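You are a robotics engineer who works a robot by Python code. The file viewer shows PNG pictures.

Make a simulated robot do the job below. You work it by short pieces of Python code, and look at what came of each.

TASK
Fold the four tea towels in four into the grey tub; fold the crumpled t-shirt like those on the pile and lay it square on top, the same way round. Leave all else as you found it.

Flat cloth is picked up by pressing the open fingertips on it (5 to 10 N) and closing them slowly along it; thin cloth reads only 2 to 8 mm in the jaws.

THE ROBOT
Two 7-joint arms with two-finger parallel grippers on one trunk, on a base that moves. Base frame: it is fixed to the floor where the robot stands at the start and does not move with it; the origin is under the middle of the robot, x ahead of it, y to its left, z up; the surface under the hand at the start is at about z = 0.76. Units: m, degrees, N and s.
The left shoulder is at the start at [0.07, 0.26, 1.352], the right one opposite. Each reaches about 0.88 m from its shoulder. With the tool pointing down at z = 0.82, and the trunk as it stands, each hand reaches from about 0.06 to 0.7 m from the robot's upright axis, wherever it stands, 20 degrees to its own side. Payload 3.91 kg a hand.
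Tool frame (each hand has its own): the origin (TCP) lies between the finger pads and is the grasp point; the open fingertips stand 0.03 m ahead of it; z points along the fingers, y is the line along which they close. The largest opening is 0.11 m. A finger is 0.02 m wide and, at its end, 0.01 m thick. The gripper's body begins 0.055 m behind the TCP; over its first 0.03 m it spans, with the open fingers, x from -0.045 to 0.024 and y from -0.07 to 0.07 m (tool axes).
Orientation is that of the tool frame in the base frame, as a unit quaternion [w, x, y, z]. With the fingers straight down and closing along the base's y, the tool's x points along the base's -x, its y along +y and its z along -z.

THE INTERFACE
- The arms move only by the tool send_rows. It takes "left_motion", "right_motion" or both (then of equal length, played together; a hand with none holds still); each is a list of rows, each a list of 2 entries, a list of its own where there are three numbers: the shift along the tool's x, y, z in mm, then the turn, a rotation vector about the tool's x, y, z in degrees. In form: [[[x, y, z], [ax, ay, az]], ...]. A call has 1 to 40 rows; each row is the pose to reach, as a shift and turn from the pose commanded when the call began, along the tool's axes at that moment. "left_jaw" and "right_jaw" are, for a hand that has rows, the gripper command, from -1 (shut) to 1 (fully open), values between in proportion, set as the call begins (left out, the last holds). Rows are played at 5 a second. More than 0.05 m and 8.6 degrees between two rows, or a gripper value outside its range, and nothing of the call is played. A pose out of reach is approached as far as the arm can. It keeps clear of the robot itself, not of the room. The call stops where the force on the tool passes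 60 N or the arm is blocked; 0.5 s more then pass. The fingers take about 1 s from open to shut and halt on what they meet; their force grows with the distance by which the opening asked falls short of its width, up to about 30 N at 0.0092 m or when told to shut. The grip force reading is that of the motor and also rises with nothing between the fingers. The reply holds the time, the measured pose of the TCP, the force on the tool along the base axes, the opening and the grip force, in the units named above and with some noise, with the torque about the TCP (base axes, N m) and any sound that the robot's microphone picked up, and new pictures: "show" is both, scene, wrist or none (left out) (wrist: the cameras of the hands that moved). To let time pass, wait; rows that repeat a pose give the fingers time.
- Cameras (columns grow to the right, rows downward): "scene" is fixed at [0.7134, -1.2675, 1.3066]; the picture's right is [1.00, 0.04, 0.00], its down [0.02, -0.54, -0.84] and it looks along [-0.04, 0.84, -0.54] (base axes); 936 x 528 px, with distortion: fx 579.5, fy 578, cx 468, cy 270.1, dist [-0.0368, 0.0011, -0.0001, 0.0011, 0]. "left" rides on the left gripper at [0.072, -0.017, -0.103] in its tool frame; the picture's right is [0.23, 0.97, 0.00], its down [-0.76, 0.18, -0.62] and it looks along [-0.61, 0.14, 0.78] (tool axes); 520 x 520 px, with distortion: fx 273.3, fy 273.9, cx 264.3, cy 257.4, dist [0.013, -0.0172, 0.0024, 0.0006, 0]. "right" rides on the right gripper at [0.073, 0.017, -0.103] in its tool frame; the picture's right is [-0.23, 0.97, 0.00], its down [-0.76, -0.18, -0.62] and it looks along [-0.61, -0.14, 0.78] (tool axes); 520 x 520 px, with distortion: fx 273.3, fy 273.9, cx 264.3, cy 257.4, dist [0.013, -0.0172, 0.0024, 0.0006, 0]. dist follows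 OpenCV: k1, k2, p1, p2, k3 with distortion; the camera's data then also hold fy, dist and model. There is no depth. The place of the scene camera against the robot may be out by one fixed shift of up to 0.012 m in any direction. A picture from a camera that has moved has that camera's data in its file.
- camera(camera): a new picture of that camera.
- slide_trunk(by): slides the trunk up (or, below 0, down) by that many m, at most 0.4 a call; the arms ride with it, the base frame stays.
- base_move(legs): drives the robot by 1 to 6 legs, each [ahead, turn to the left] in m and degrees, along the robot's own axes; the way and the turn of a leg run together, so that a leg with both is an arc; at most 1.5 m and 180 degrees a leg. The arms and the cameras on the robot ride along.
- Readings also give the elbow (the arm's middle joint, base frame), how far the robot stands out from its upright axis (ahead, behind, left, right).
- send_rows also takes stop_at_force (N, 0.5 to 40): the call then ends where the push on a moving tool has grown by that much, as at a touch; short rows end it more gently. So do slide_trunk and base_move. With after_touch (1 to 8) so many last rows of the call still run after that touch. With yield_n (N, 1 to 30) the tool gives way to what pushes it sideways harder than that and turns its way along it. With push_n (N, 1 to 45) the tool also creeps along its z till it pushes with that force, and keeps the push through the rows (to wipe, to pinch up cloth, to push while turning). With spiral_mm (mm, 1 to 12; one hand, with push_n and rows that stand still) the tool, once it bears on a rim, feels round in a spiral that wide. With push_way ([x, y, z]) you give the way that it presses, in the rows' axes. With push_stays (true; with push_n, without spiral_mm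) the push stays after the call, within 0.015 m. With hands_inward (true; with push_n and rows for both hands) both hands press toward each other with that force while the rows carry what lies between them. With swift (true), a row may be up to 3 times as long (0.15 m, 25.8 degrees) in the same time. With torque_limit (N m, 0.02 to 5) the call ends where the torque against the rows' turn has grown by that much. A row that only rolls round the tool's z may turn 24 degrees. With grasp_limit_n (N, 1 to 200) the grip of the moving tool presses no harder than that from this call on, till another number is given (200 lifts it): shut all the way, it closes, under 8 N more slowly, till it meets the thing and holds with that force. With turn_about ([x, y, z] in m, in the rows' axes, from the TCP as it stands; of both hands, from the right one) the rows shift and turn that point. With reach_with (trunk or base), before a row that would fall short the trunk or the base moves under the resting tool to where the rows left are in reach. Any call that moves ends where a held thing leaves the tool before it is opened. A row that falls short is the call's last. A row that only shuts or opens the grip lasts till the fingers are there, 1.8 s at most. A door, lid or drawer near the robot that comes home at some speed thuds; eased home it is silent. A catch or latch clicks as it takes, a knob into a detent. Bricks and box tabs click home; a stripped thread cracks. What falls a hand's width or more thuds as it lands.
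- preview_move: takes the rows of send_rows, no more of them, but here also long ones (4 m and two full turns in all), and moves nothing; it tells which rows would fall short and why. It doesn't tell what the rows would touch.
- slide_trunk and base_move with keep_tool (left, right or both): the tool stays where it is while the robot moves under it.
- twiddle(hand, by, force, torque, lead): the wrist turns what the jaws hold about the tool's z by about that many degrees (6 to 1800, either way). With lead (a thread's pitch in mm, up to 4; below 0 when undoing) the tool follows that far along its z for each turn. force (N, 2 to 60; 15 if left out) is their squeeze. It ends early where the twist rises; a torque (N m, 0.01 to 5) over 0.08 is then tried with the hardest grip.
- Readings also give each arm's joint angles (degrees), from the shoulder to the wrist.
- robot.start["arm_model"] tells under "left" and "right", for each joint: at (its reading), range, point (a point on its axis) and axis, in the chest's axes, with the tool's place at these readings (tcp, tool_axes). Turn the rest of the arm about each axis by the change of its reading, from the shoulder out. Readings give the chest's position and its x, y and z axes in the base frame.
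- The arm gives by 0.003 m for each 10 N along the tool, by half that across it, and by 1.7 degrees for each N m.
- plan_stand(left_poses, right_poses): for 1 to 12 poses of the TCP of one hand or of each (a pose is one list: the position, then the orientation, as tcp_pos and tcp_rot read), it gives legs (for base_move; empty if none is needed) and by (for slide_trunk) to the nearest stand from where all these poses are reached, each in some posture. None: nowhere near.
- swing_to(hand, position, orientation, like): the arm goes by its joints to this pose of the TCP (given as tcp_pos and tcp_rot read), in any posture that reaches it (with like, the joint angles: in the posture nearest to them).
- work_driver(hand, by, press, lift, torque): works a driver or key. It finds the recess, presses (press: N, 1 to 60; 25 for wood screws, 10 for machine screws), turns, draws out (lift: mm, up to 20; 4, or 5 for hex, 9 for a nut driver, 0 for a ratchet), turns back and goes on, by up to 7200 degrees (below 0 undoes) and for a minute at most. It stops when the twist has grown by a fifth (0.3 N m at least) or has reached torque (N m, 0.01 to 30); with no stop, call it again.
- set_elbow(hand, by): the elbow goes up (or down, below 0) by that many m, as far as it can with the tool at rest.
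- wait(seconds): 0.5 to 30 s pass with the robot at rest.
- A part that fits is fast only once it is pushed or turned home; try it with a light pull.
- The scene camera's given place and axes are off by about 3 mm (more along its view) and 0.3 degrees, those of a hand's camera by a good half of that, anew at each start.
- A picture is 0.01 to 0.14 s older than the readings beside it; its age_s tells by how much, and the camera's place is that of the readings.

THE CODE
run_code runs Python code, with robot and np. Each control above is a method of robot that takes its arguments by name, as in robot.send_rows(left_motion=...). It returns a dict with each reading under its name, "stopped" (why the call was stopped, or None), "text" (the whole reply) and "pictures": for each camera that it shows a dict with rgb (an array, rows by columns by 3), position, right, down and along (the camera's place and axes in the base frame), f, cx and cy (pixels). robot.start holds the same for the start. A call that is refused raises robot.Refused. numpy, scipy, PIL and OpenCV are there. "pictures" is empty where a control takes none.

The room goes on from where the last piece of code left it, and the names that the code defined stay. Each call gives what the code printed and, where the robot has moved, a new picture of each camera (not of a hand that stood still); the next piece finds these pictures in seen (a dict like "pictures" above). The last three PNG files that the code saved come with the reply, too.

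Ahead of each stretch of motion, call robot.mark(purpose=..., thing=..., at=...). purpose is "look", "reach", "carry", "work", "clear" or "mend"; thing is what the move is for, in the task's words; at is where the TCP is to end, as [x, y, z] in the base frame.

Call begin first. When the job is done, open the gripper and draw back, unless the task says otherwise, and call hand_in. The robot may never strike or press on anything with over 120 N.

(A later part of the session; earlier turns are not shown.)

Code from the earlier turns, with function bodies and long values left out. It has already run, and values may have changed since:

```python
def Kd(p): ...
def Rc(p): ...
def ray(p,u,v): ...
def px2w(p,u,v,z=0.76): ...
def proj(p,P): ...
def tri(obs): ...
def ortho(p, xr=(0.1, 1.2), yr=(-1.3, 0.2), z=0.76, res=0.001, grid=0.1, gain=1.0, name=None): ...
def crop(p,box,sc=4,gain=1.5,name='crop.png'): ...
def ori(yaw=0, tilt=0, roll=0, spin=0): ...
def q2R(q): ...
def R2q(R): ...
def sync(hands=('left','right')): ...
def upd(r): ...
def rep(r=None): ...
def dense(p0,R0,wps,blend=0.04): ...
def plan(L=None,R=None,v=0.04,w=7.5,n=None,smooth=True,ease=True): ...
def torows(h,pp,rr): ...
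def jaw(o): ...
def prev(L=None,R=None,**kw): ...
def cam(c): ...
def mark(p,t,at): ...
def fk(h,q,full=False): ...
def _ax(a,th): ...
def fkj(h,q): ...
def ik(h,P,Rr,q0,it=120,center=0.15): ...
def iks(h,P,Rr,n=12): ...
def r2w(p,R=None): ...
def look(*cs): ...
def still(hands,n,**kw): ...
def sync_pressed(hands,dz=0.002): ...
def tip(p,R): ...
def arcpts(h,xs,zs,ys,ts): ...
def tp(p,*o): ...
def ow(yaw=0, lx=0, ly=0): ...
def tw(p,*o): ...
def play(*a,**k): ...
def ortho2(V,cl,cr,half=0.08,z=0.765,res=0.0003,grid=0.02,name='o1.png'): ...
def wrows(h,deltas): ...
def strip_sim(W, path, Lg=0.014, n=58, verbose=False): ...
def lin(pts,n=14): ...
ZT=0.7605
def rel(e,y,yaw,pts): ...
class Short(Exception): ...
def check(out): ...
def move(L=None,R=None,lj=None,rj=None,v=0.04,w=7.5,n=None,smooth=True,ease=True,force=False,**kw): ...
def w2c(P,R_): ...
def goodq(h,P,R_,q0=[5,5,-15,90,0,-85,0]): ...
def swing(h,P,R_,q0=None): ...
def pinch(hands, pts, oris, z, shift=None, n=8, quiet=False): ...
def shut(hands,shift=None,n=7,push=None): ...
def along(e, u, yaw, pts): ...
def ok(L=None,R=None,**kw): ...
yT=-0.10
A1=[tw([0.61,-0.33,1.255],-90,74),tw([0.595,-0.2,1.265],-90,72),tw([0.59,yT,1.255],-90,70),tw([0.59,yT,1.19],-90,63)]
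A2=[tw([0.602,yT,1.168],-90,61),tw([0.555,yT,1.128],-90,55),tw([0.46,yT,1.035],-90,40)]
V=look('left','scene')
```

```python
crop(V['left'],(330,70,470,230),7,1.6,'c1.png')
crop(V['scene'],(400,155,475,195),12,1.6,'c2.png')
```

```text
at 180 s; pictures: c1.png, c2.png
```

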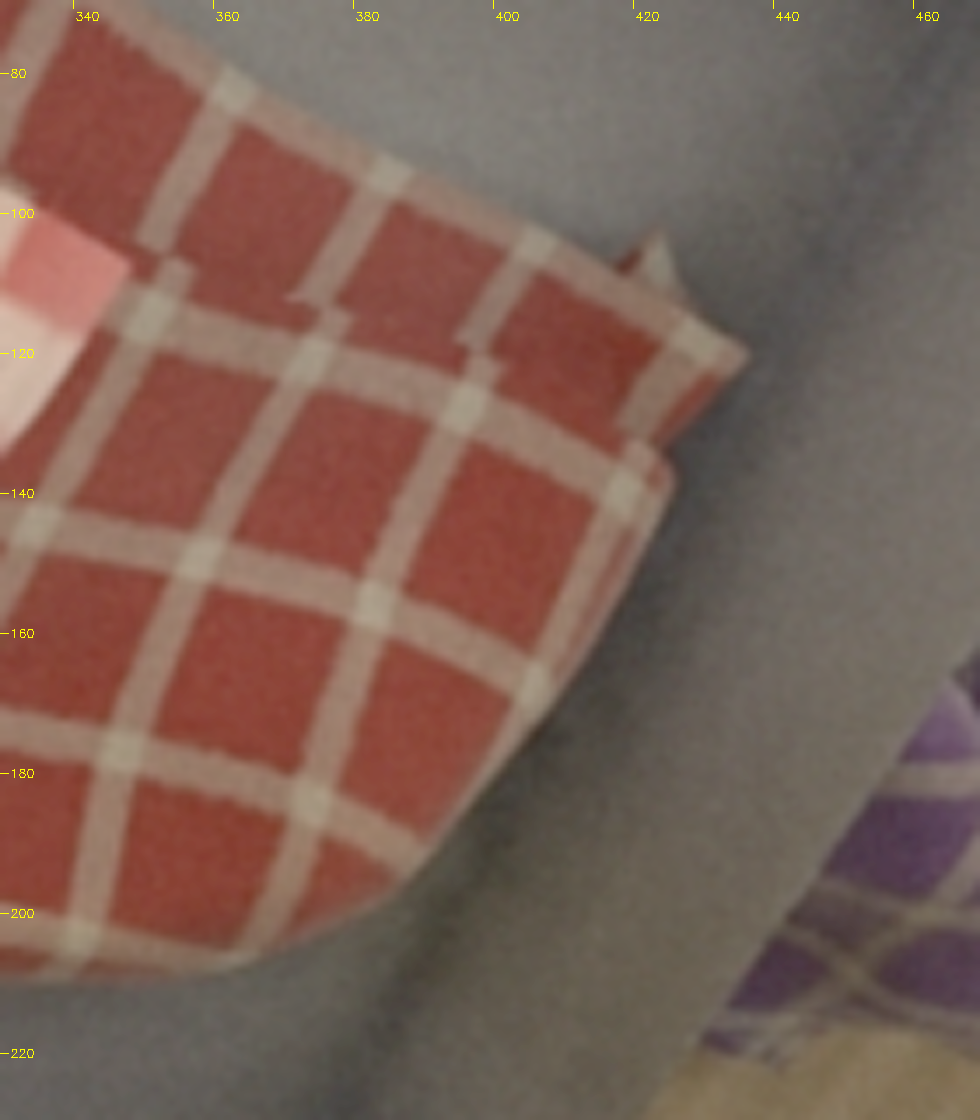

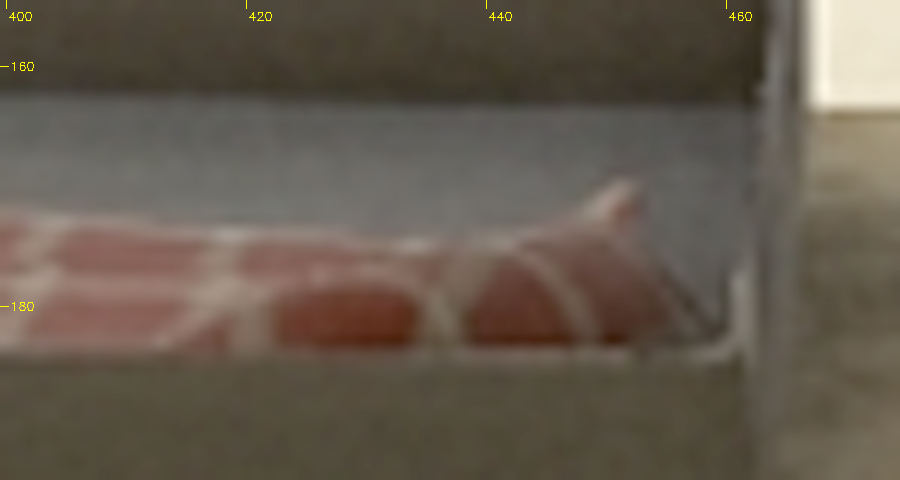

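```python
mark('mend','red tea towel',[0.25,yT,0.95])
r=move(L=[tw([0.31,yT,0.92],-90,18),tw([0.255,yT,0.92],-90,16)],v=0.02,hold=1)
V=look('left','scene')
crop(V['scene'],(250,60,510,240),4,1.6,'c1.png')
ortho(V['left'],xr=(0.3,0.7),yr=(-0.28,0.08),z=0.767,res=0.0005,grid=0.05,gain=1.5,name='o1.png')
```

```text
t 182.7 stopped None base [-0.0001, -0.4962, -7.9] chest z 1.4212
  left [ 0.2466 -0.0996  0.949 ] z [ 0.27  0.   -0.96] F [0.3, -0.2, 0.1] open 0.0042 g 30.4 q [23.6, 83.5, -104.0, 133.0, 9.9, -51.3, 1.8] el [0.179, 0.118, 1.352]
  right [ 0.271  -0.7572  0.854 ] z [ 0.64 -0.09 -0.76] F [0.2, 0.4, -0.1] open 0.0118 g 0.1 q [-14.7, 30.8, -57.2, 110.7, 48.1, -45.0, -71.8] el [-0.059, -0.923, 1.09]
at 183 s; pictures: scene, left, c1.png, o1.png
```

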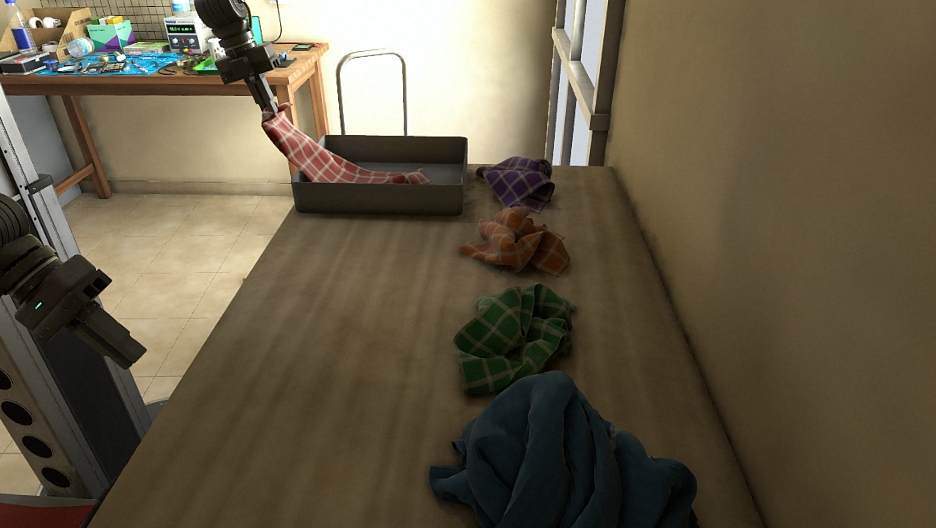

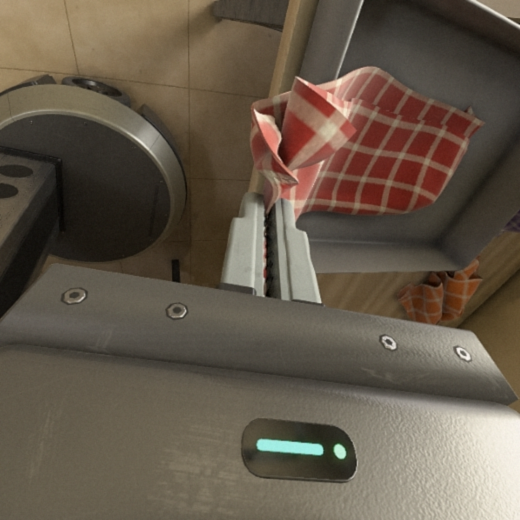

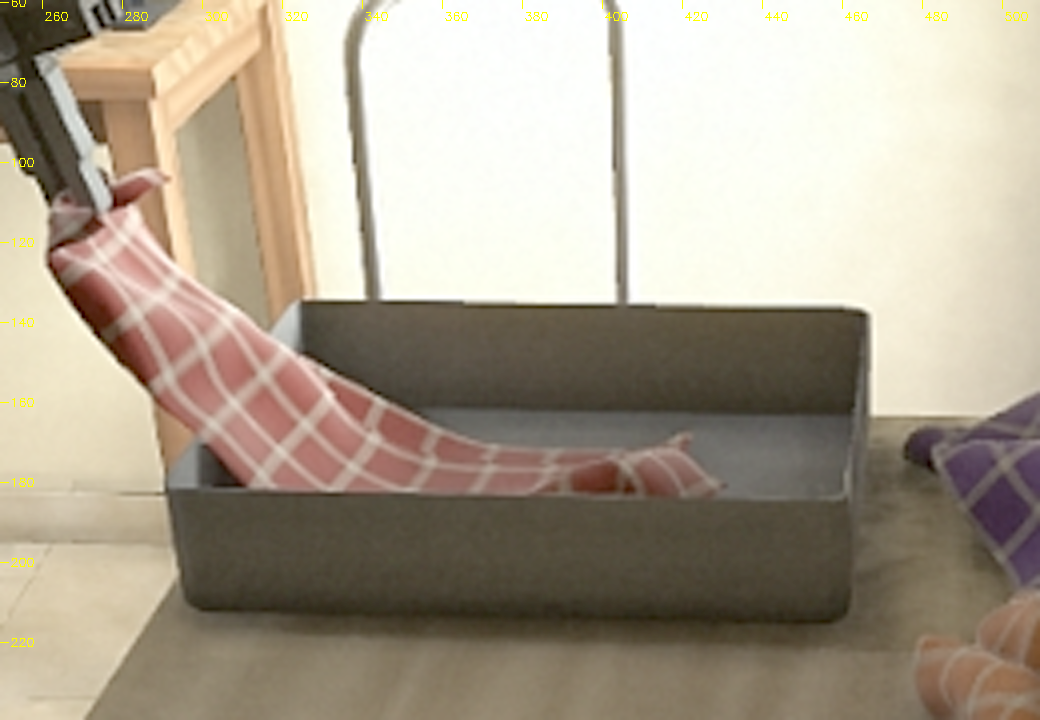

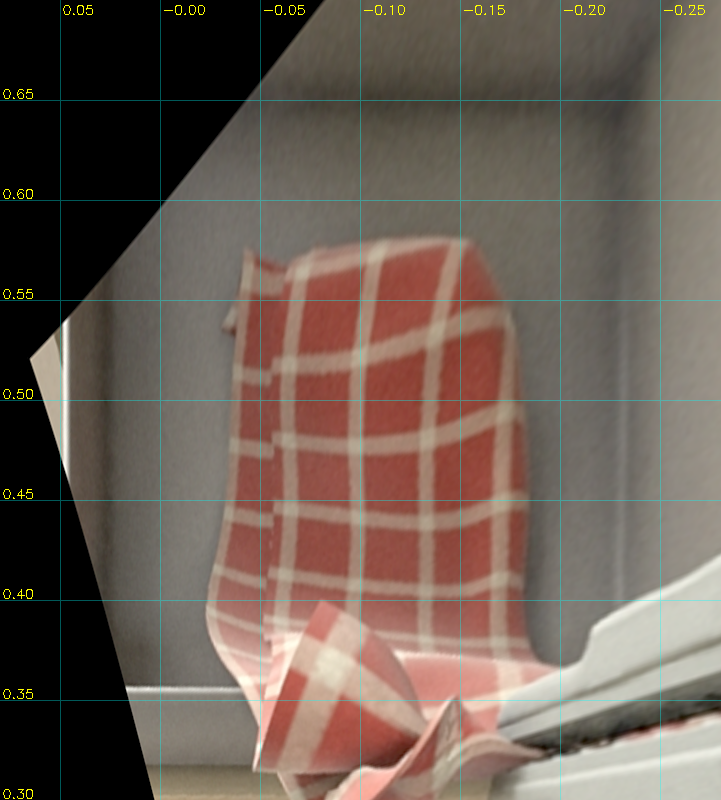

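```python
r=move(L=[tw([0.36,yT,0.99],-90,30),tw([0.49,yT,1.12],-90,50),tw([0.575,yT,1.215],-90,66),tw([0.61,yT,1.215],-90,66)],v=0.035,hold=3)
V=look('left','scene')
crop(V['scene'],(370,60,500,200),7,1.6,'c1.png')
```

```text
t 186.3 stopped None base [-0.0001, -0.4962, -7.9] chest z 1.4212
  left [ 0.5818 -0.1     1.2278] z [ 0.91  0.   -0.41] F [1.0, -0.8, 0.6] open 0.004 g 29.1 q [49.3, 86.1, -69.0, 129.3, -7.0, -50.3, 6.5] el [0.206, 0.118, 1.394]
  right [ 0.271  -0.7571  0.854 ] z [ 0.64 -0.09 -0.76] F [0.2, 0.3, -0.1] open 0.0118 g 0.1 q [-14.7, 30.8, -57.2, 110.7, 48.1, -45.0, -71.8] el [-0.059, -0.923, 1.09]
at 186 s; pictures: scene, left, c1.png
```

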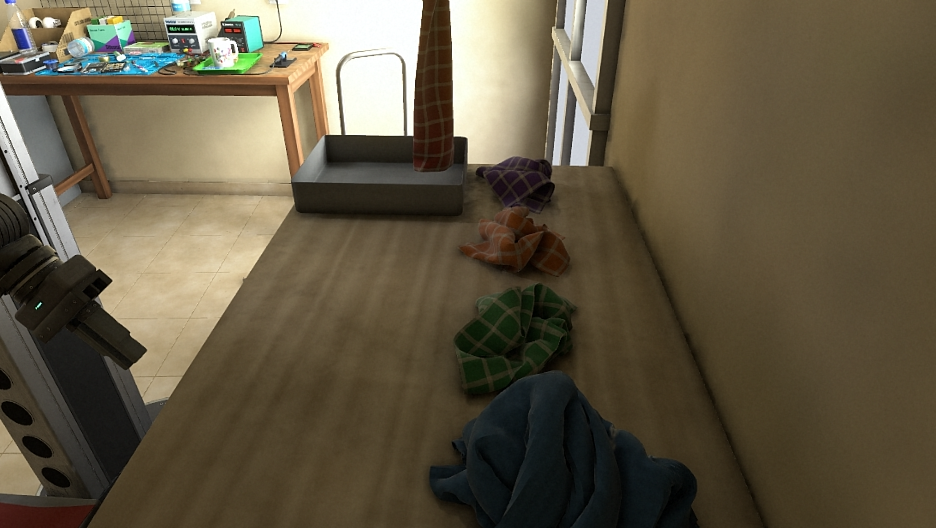

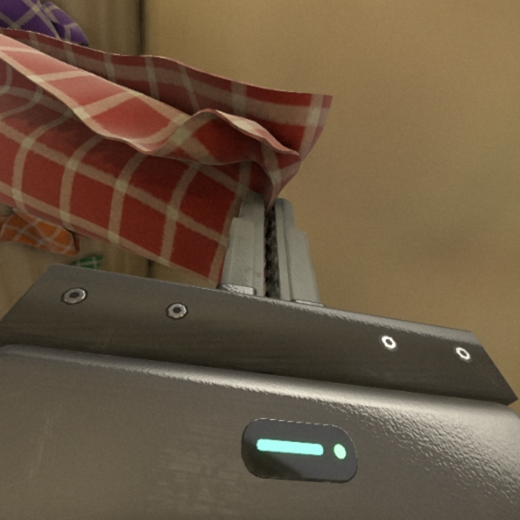

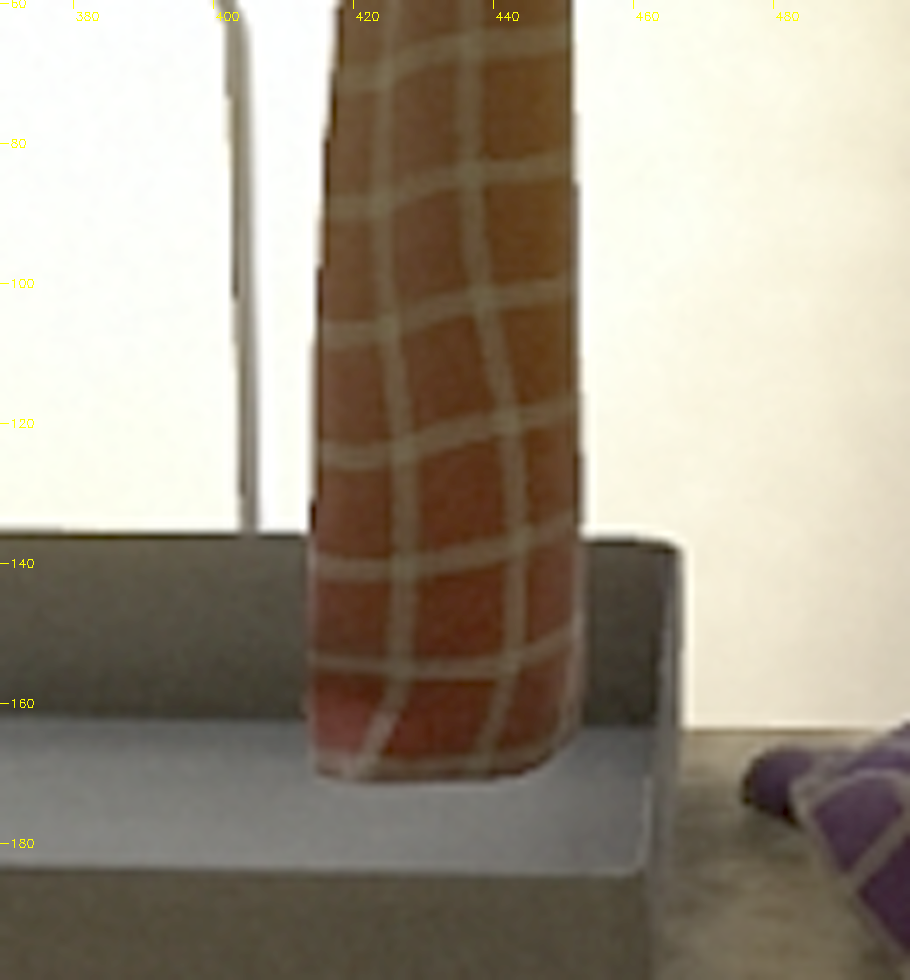

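```python
for l in (-15,0,15,40,70,85):
    B1=[tw([0.52,yT,1.205],-90,(66+l)/2),tw([0.40,yT,1.185],-90,l)]
    B2=[tw([0.43,yT,1.13],-90,l*0.8+3),tw([0.54,yT,1.02],-90,l*0.4+8),tw([0.635,yT,0.925],-90,15)]
    print(l,ok(L=B1)[1][:110],'|',ok(L=B1+B2)[1][:60])
```

```text
-15 every row is in reach | every row is in reach
0 every row is in reach | every row is in reach
15 left hand would fall short: row 7, 8, 9 (row 7: joint 4, 5 at its end (1 is at the shoulder); short by 0.008 m | left hand would fall short: row 6, 7, 8 (row 6: joint 4, 5 a
40 left hand would fall short: row 4, 5, 6, 7 (row 4: joint 4 at its end (1 is at the shoulder); short by 0.026 m | left hand would fall short: row 4, 5, 6, 7, 13, 14, 15, 16 (
70 left hand would fall short: row 4, 5, 6, 7 (row 4: joint 4 at its end (1 is at the shoulder); short by 0.032 m | left hand would fall short: row 4, 5, 6, 7, 8 (row 4: joint 
85 left hand would fall short: row 5, 6, 7 (row 5: joint 4 at its end (1 is at the shoulder); short by 0.03 m and | left hand would fall short: row 5, 6, 7 (row 5: joint 4 at i
at 190 s; pictures: scene
```

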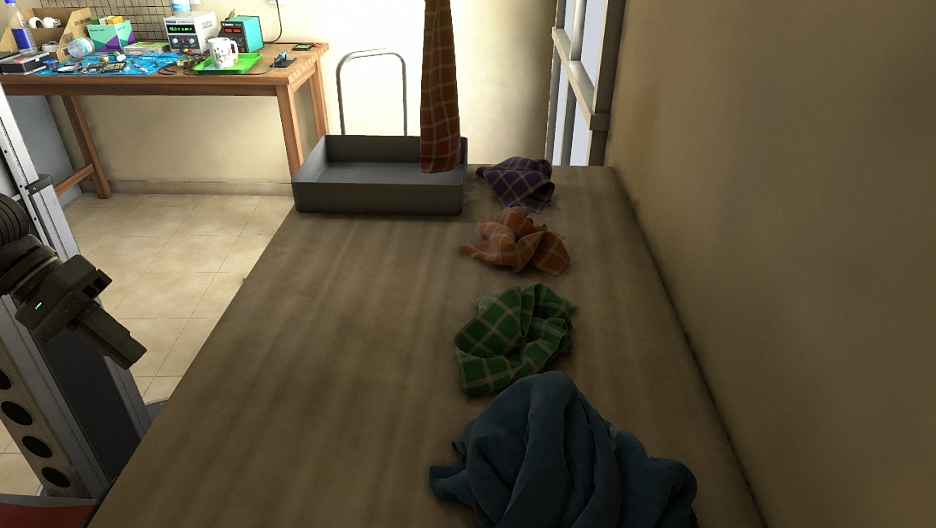

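```python
mark('work','red tea towel',[0.61,yT,0.955])
B1=[tw([0.52,yT,1.21],-90,28),tw([0.39,yT,1.195],-90,-10)]
r=move(L=B1,v=0.03,hold=2,quiet=True)
B2=[tw([0.40,yT,1.165],-90,-9),tw([0.445,yT,1.125],-90,-5),tw([0.535,yT,1.03],-90,5),tw([0.612,yT,0.935],-90,15)]
r=move(L=B2,v=0.025,hold=1)
V=look('left','scene')
crop(V['scene'],(270,60,530,240),4,1.6,'c1.png')
ortho(V['left'],xr=(0.3,0.7),yr=(-0.28,0.08),z=0.767,res=0.0005,grid=0.05,gain=1.5,name='o1.png')
```

```text
t 197.2 stopped None base [-0.0001, -0.4962, -7.9] chest z 1.421
  left [ 0.6039 -0.1001  0.964 ] z [ 0.26  0.   -0.97] F [0.2, 0.1, 0.4] open 0.0036 g 29.9 q [81.3, 53.4, -121.0, 83.7, -40.2, -10.7, 37.7] el [0.385, 0.004, 1.368]
  right [ 0.2712 -0.7573  0.8539] z [ 0.64 -0.09 -0.76] F [0.1, 0.4, -0.2] open 0.0118 g 0.0 q [-14.7, 30.8, -57.2, 110.8, 48.1, -45.0, -71.9] el [-0.059, -0.923, 1.09]
at 197 s; pictures: scene, left, c1.png, o1.png
```

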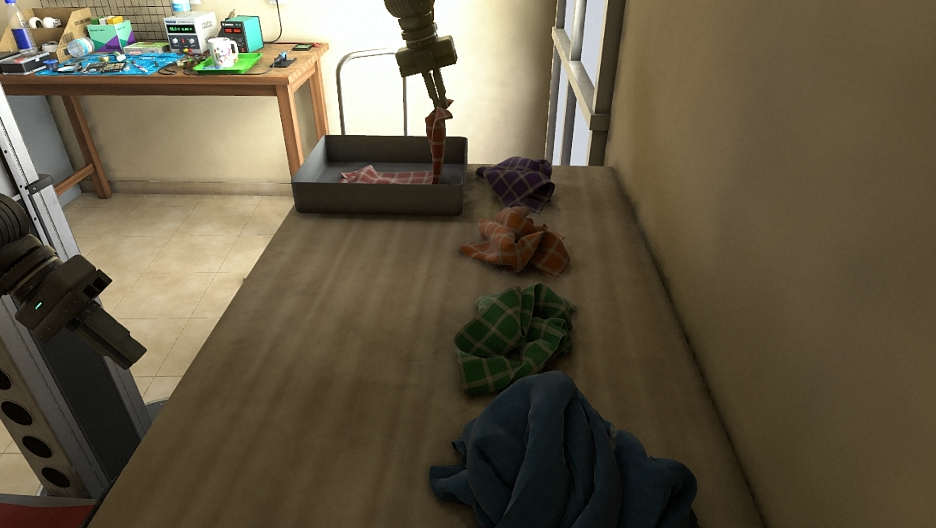

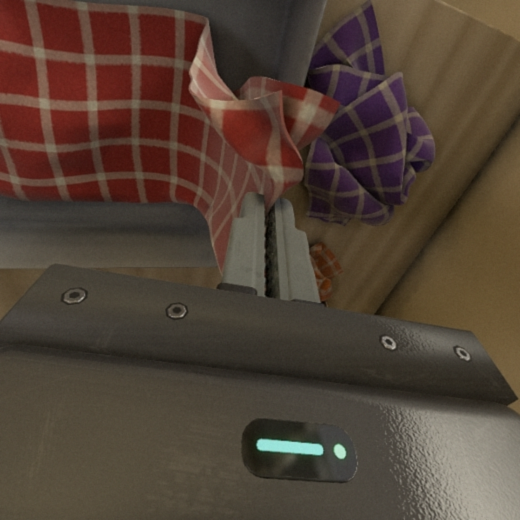

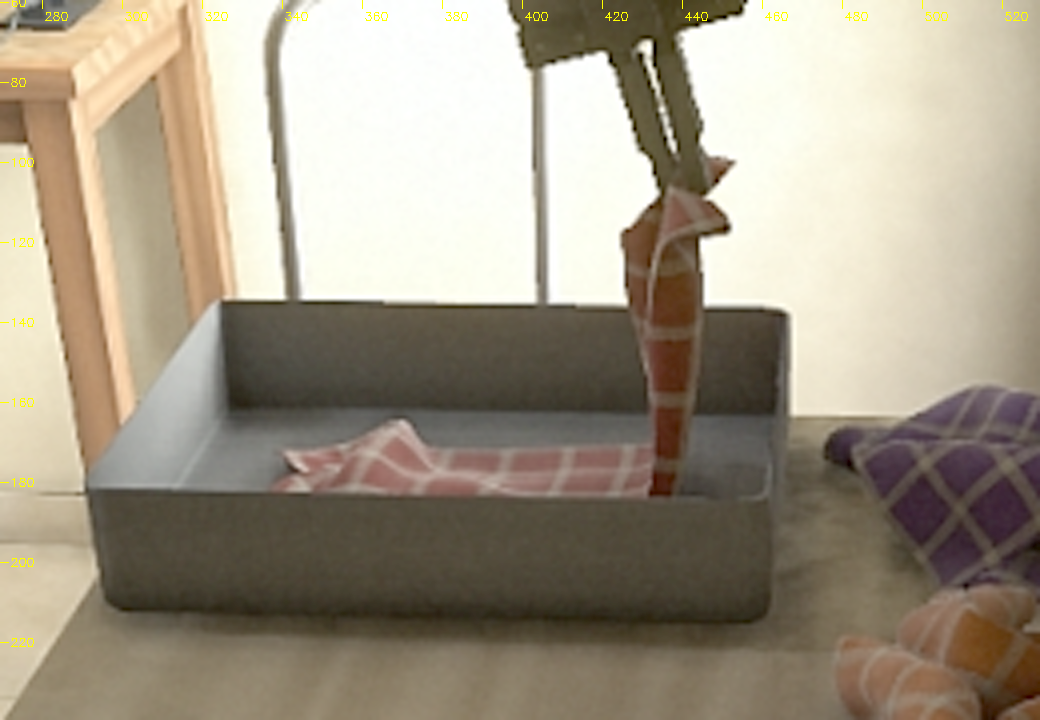

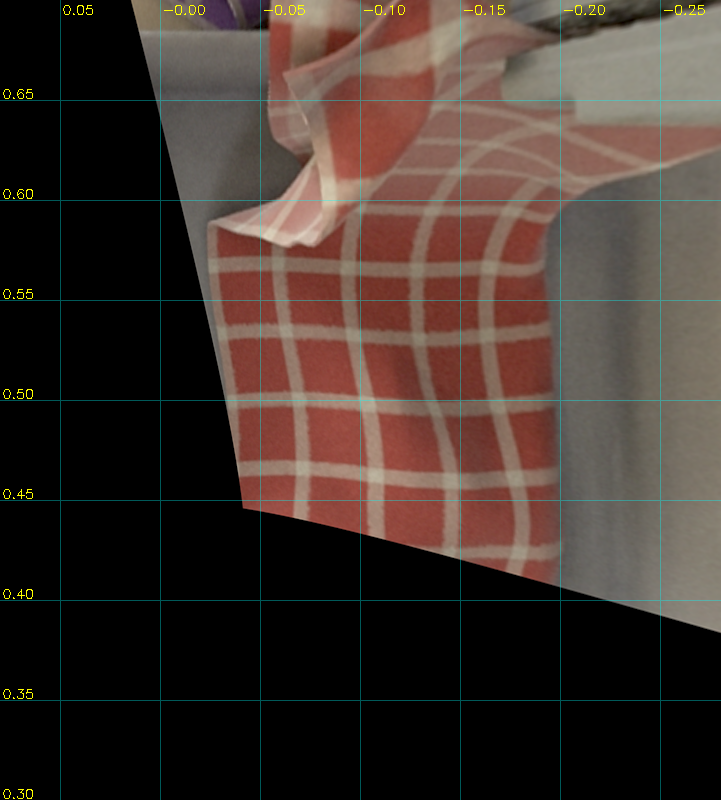

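```python
r=move(L=[tw([0.585,yT,0.917],-90,18),tw([0.55,yT,0.902],-90,15)],v=0.02,hold=1)
V=look('left','scene')
crop(V['scene'],(310,120,450,200),8,1.6,'c1.png')
ortho(V['left'],xr=(0.3,0.7),yr=(-0.28,0.08),z=0.767,res=0.0005,grid=0.05,gain=1.5,name='o1.png')
```

```text
t 198.9 stopped None base [-0.0001, -0.4962, -7.9] chest z 1.4211
  left [ 0.5412 -0.0997  0.9314] z [ 0.26 -0.   -0.97] F [0.3, 0.1, 0.4] open 0.0036 g 29.5 q [76.8, 57.9, -123.1, 93.1, -34.1, -18.8, 38.5] el [0.359, 0.027, 1.354]
  right [ 0.2712 -0.7574  0.8539] z [ 0.64 -0.09 -0.76] F [0.2, 0.4, -0.3] open 0.0118 g 0.0 q [-14.7, 30.8, -57.2, 110.8, 48.1, -45.0, -71.9] el [-0.059, -0.923, 1.09]
at 199 s; pictures: scene, left, c1.png, o1.png
```

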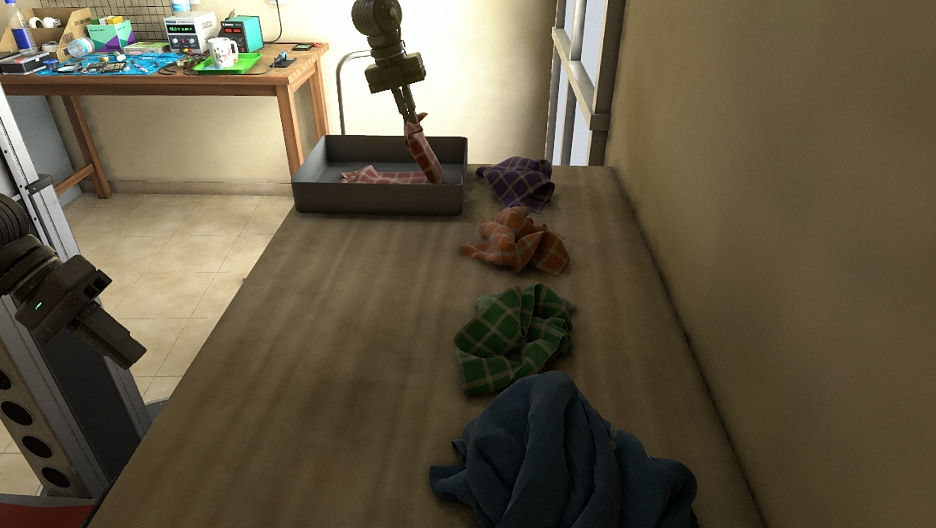

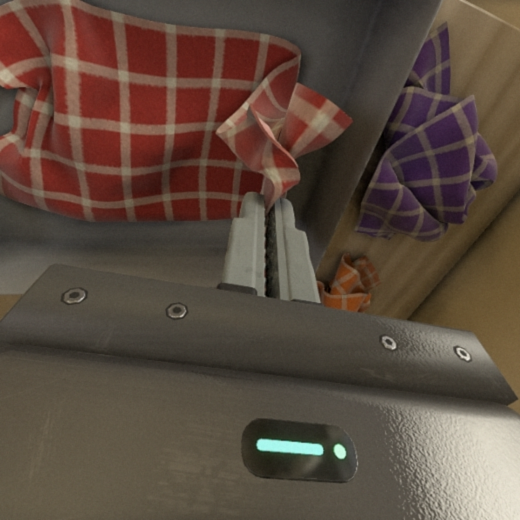

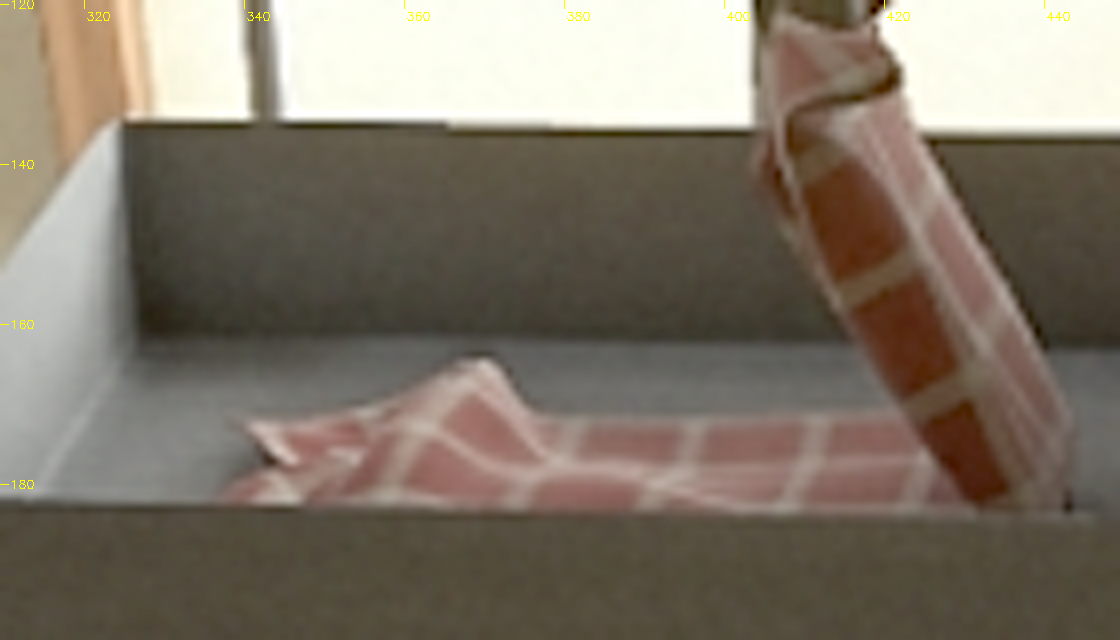

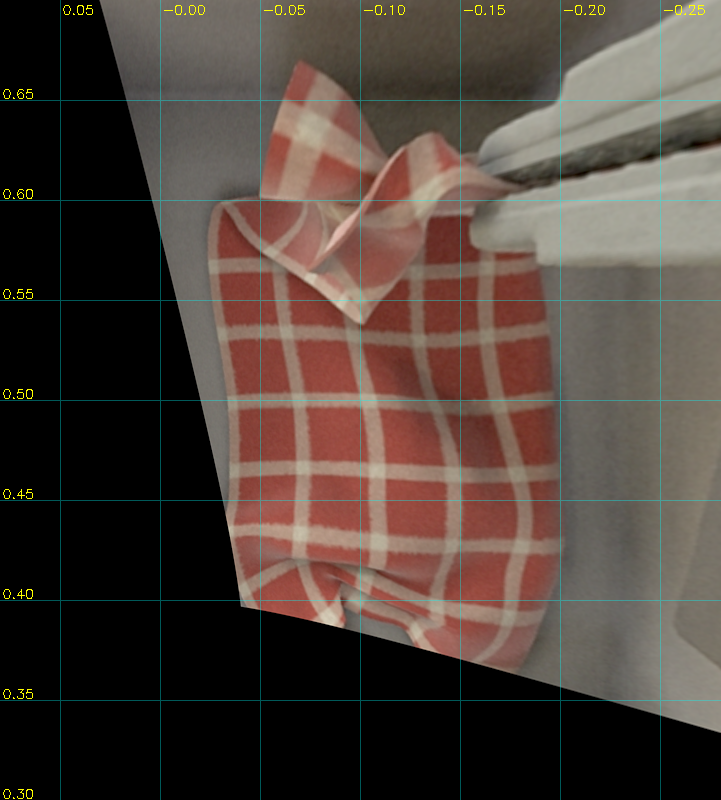

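```python
yS=-0.42
C1=[tw([0.50,yT,1.05],-90,5),tw([0.46,yT-0.03,1.22],-90,-10),tw([0.42,-0.24,1.255],-90,-15)]
for l,x in ((-25,0.25),(-15,0.25),(-35,0.24)):
    C2=[tw([0.33,yS+0.04,1.22],-90,(l-15)/2),tw([x,yS,1.17],-90,l),tw([x,yS,1.02],-90,l*0.5),tw([0.27,yS,0.93],-90,0)]
    C3=[tw([0.42,yS,0.90],-90,0),tw([0.56,yS,0.915],-90,5)]
    print(l,ok(L=C1)[1][:100],'|',ok(L=C1+C2)[1][:140],'|',ok(L=C1+C2+C3)[1][:100])
```

```text
-25 every row is in reach | every row is in reach | every row is in reach
-15 every row is in reach | left hand would fall short: row 18, 19, 20, 21 (row 18: joint 3, 4 at its end (1 is at the shoulder); short by 0.009 m and 0.0 degrees; anot | left hand would fall short: row 18, 19, 20, 21 (row 18: joint 4 at its end (1 is at the shoulder); s
-35 every row is in reach | every row is in reach | every row is in reach
at 199 s; pictures: scene
```

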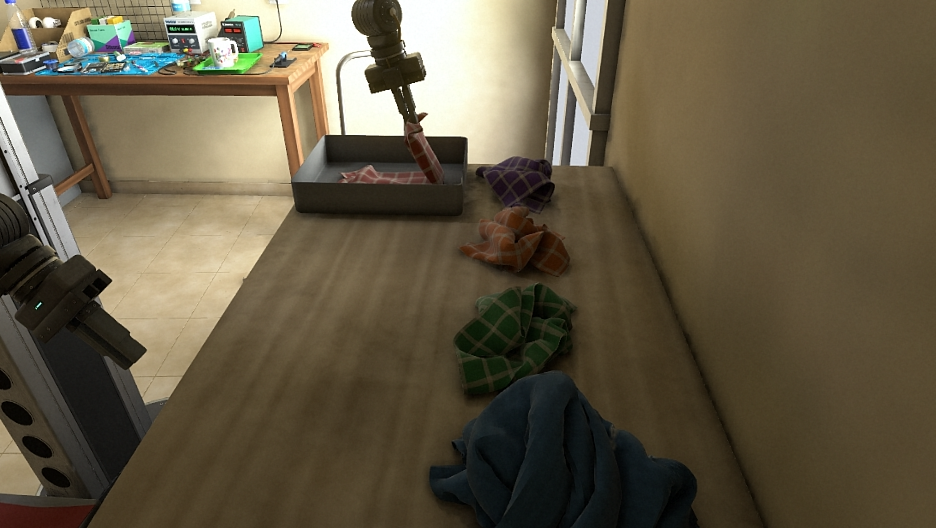

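```python
mark('mend','red tea towel',[0.55,yS,0.95])
C2=[tw([0.33,yS+0.04,1.22],-90,-22),tw([0.255,yS,1.17],-90,-28),tw([0.255,yS,1.04],-90,-16)]
r=move(L=C1+C2,v=0.04,quiet=True)
Va=look('scene')
C3=[tw([0.33,yS,1.0],-90,-8),tw([0.44,yS,0.95],-90,0),tw([0.54,yS,0.93],-90,5)]
r=move(L=C3,v=0.03,hold=1)
V=look('left','scene')
crop(V['scene'],(180,110,440,340),4,1.6,'c1.png')
crop(Va['scene'],(100,40,360,400),2,1.6,'c2.png')
```

```text
t 207.0 stopped None base [-0.0001, -0.4962, -7.9] chest z 1.4212
  left [ 0.5365 -0.4204  0.9605] z [ 0.09  0.   -1.  ] F [-0.2, 0.1, -0.1] open 0.0034 g 30.1 q [83.2, 14.2, -122.6, 87.6, -54.8, -10.1, 81.4] el [0.48, -0.232, 1.361]
  right [ 0.271  -0.7575  0.8538] z [ 0.64 -0.09 -0.76] F [0.1, 0.3, -0.3] open 0.0118 g 0.1 q [-14.7, 30.8, -57.3, 110.7, 48.2, -45.0, -71.8] el [-0.059, -0.923, 1.09]
at 207 s; pictures: scene, left, c1.png, c2.png
```

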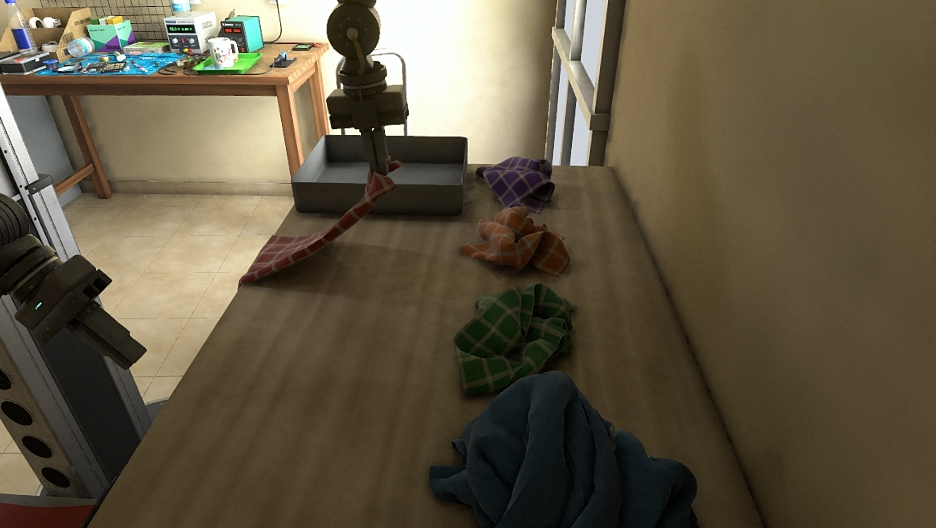

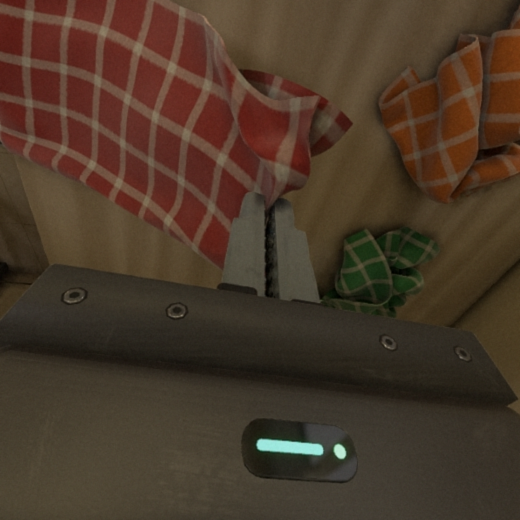

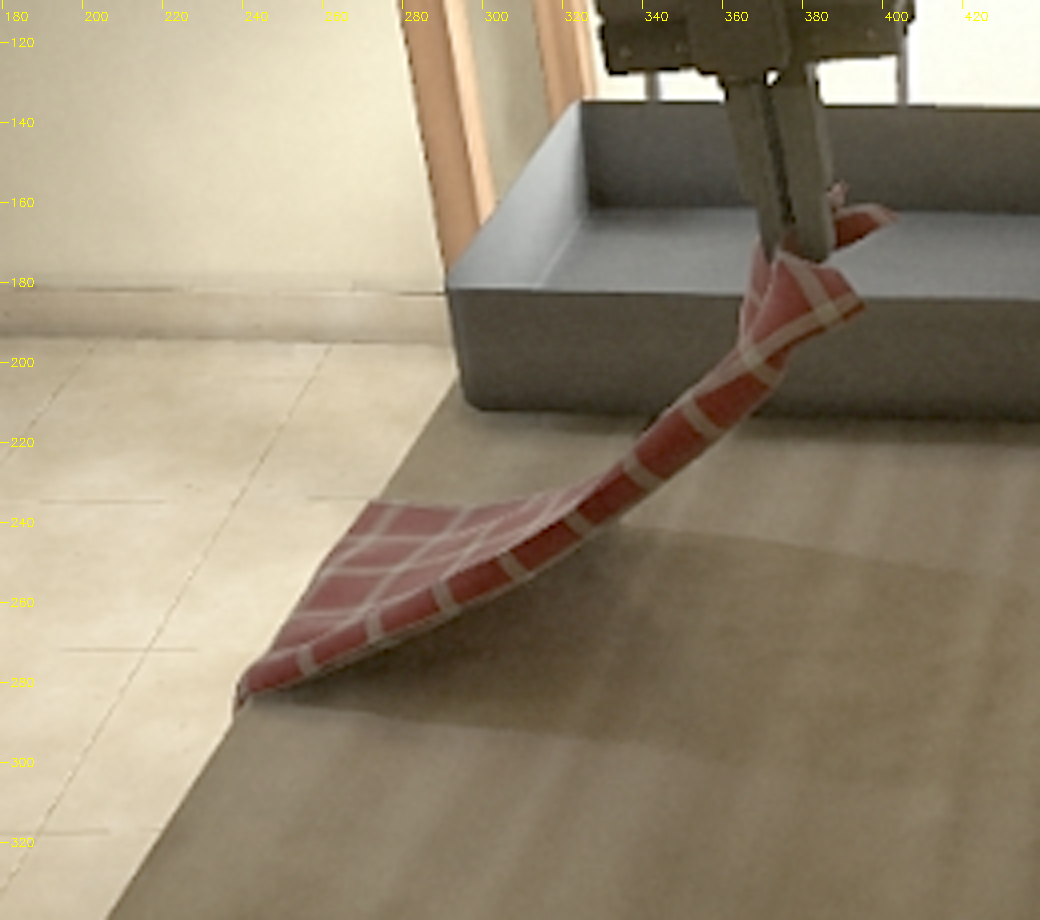

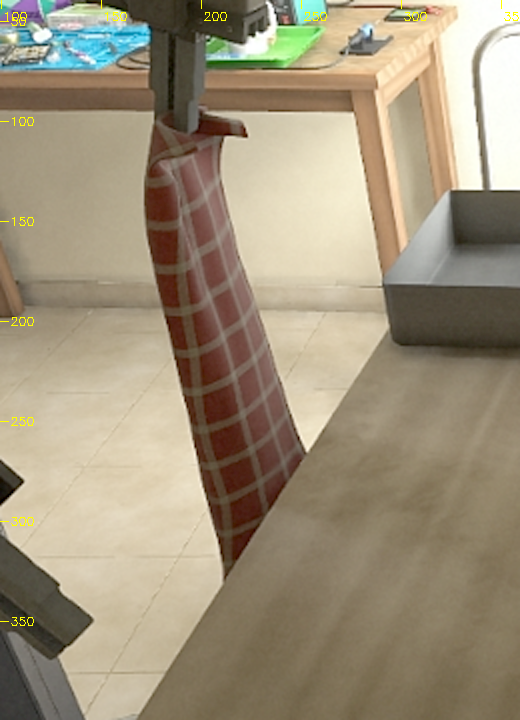

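```python
r=move(L=[tw([0.63,yS,0.928],-90,12)],v=0.025,hold=1)
V=look('left','scene')
crop(V['scene'],(200,130,460,340),4,1.6,'c1.png')
```

```text
t 209.5 stopped None base [-0.0001, -0.4962, -7.9] chest z 1.4212
  left [ 0.6225 -0.4201  0.9575] z [ 0.21  0.   -0.98] F [0.1, 0.1, 0.1] open 0.0034 g 30.0 q [82.2, 11.3, -123.2, 71.0, -50.9, -8.1, 70.7] el [0.479, -0.251, 1.353]
  right [ 0.2712 -0.7574  0.8538] z [ 0.64 -0.09 -0.76] F [0.1, 0.3, -0.2] open 0.0118 g 0.1 q [-14.7, 30.8, -57.3, 110.8, 48.2, -45.0, -71.8] el [-0.059, -0.923, 1.09]
at 210 s; pictures: scene, left, c1.png
```

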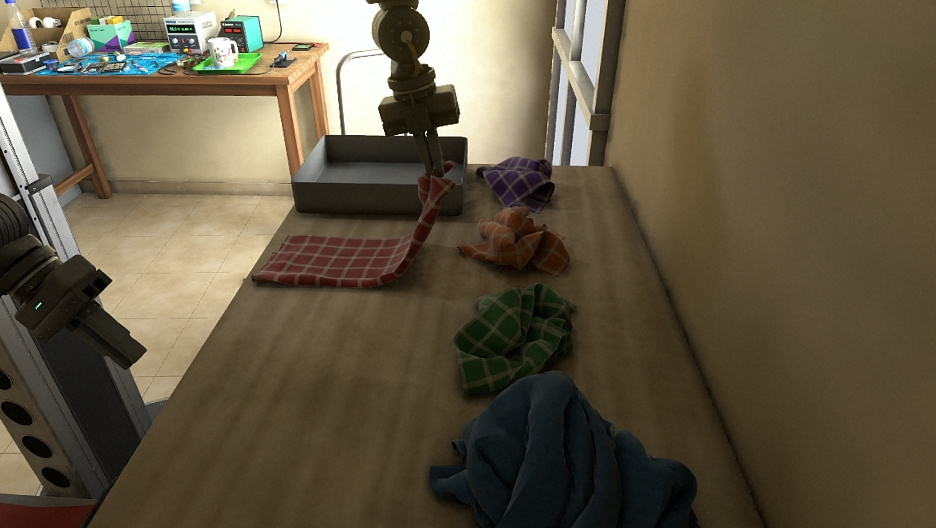

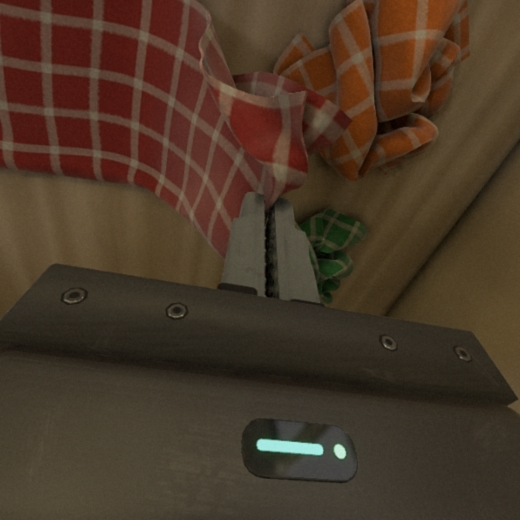

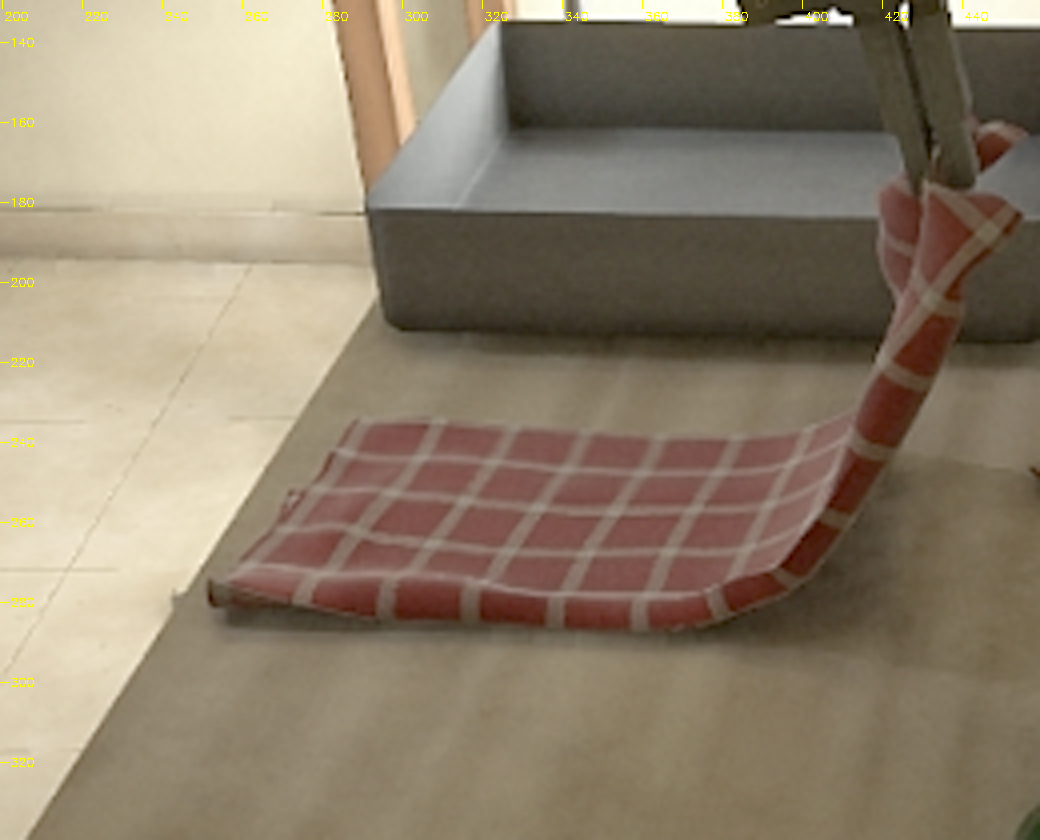

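```python
print(px2w(V['scene'],251,281,0.765),px2w(V['scene'],288,235,0.763))
e=0.327
mark('work','red tea towel',[0.33,yS,0.80])
F2=[tw([e+0.25,yS+0.003,ZT+0.165],-90,22),tw([e+0.16,yS+0.005,ZT+0.14],-90,42),tw([e+0.09,yS+0.006,ZT+0.08],-90,58),tw([e+0.035,yS+0.006,ZT+0.028],-90,68)]
r=move(L=F2,v=0.025,hold=1)
V=look('left','scene')
crop(V['scene'],(180,150,440,340),4,1.6,'c1.png')
```

```text
[ 0.31423961 -0.48252064  0.765     ] [ 0.3275353  -0.32129404  0.763     ]
t 214.2 stopped None base [-0.0001, -0.4962, -7.9] chest z 1.4217
  left [ 0.3334 -0.4137  0.7992] z [ 0.93 -0.   -0.37] F [1.3, -0.8, 1.2] open 0.0032 g 29.8 q [34.2, -1.3, -137.3, 70.3, -53.5, -109.5, 108.0] el [0.294, -0.304, 1.097]
  right [ 0.271  -0.7575  0.8539] z [ 0.64 -0.09 -0.76] F [0.3, 0.4, -0.2] open 0.0118 g 0.1 q [-14.6, 30.8, -57.3, 110.6, 48.1, -45.0, -71.7] el [-0.058, -0.923, 1.09]
at 214 s; pictures: scene, left, c1.png
```

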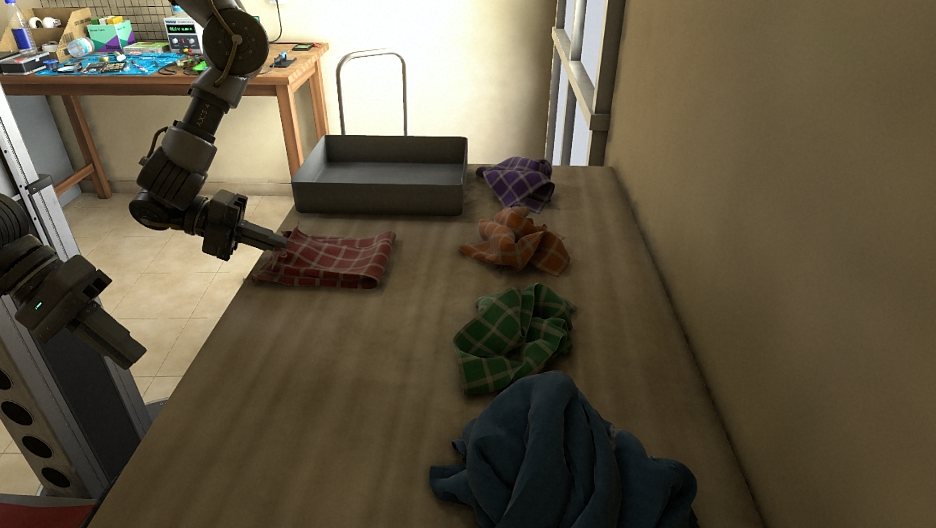

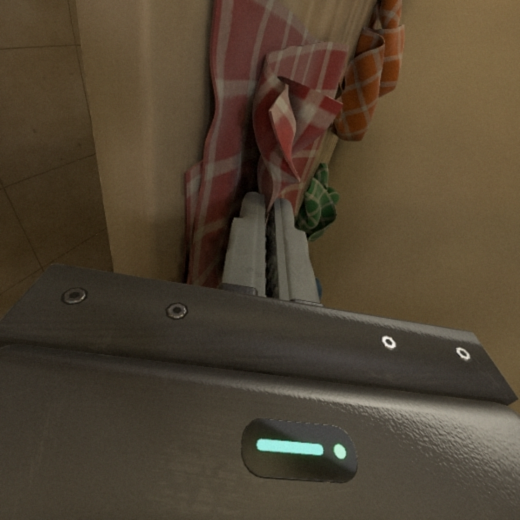

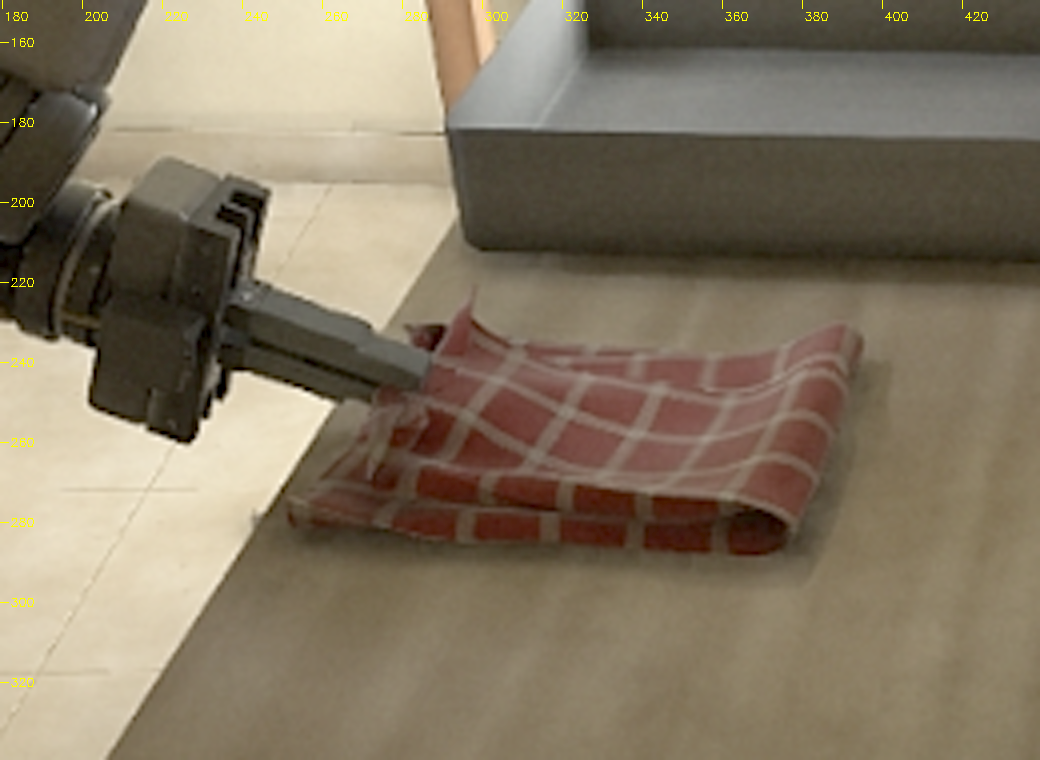

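```python
move(L=[tw([e+0.022,yS+0.005,ZT+0.024],-90,68)],v=0.02,quiet=True)
mark('clear','red tea towel',[0.25,yS,0.81])
r=still(('left',),1,left_jaw=jaw(0.016))
r=move(L=[tw([e-0.01,yS+0.005,ZT+0.024],-90,66),tw([e-0.05,yS+0.005,ZT+0.035],-90,60)],v=0.02)
V=look('left','scene')
crop(V['scene'],(180,150,440,340),4,1.6,'c1.png')
```

```text
t 222.6 stopped None base [-0.0001, -0.4962, -7.9] chest z 1.4209
  left [ 0.2509 -0.4148  0.8106] z [ 0.87 -0.   -0.5 ] F [1.0, -0.6, 1.0] open 0.0161 g 0.1 q [30.4, 2.6, -134.3, 84.2, -43.8, -115.2, 95.4] el [0.277, -0.277, 1.083]
  right [ 0.271  -0.7575  0.8539] z [ 0.64 -0.09 -0.76] F [0.4, 0.5, -0.2] open 0.0118 g 0.1 q [-14.7, 30.8, -57.3, 110.8, 48.2, -45.1, -71.9] el [-0.059, -0.923, 1.089]
at 223 s; pictures: scene, left, c1.png
```

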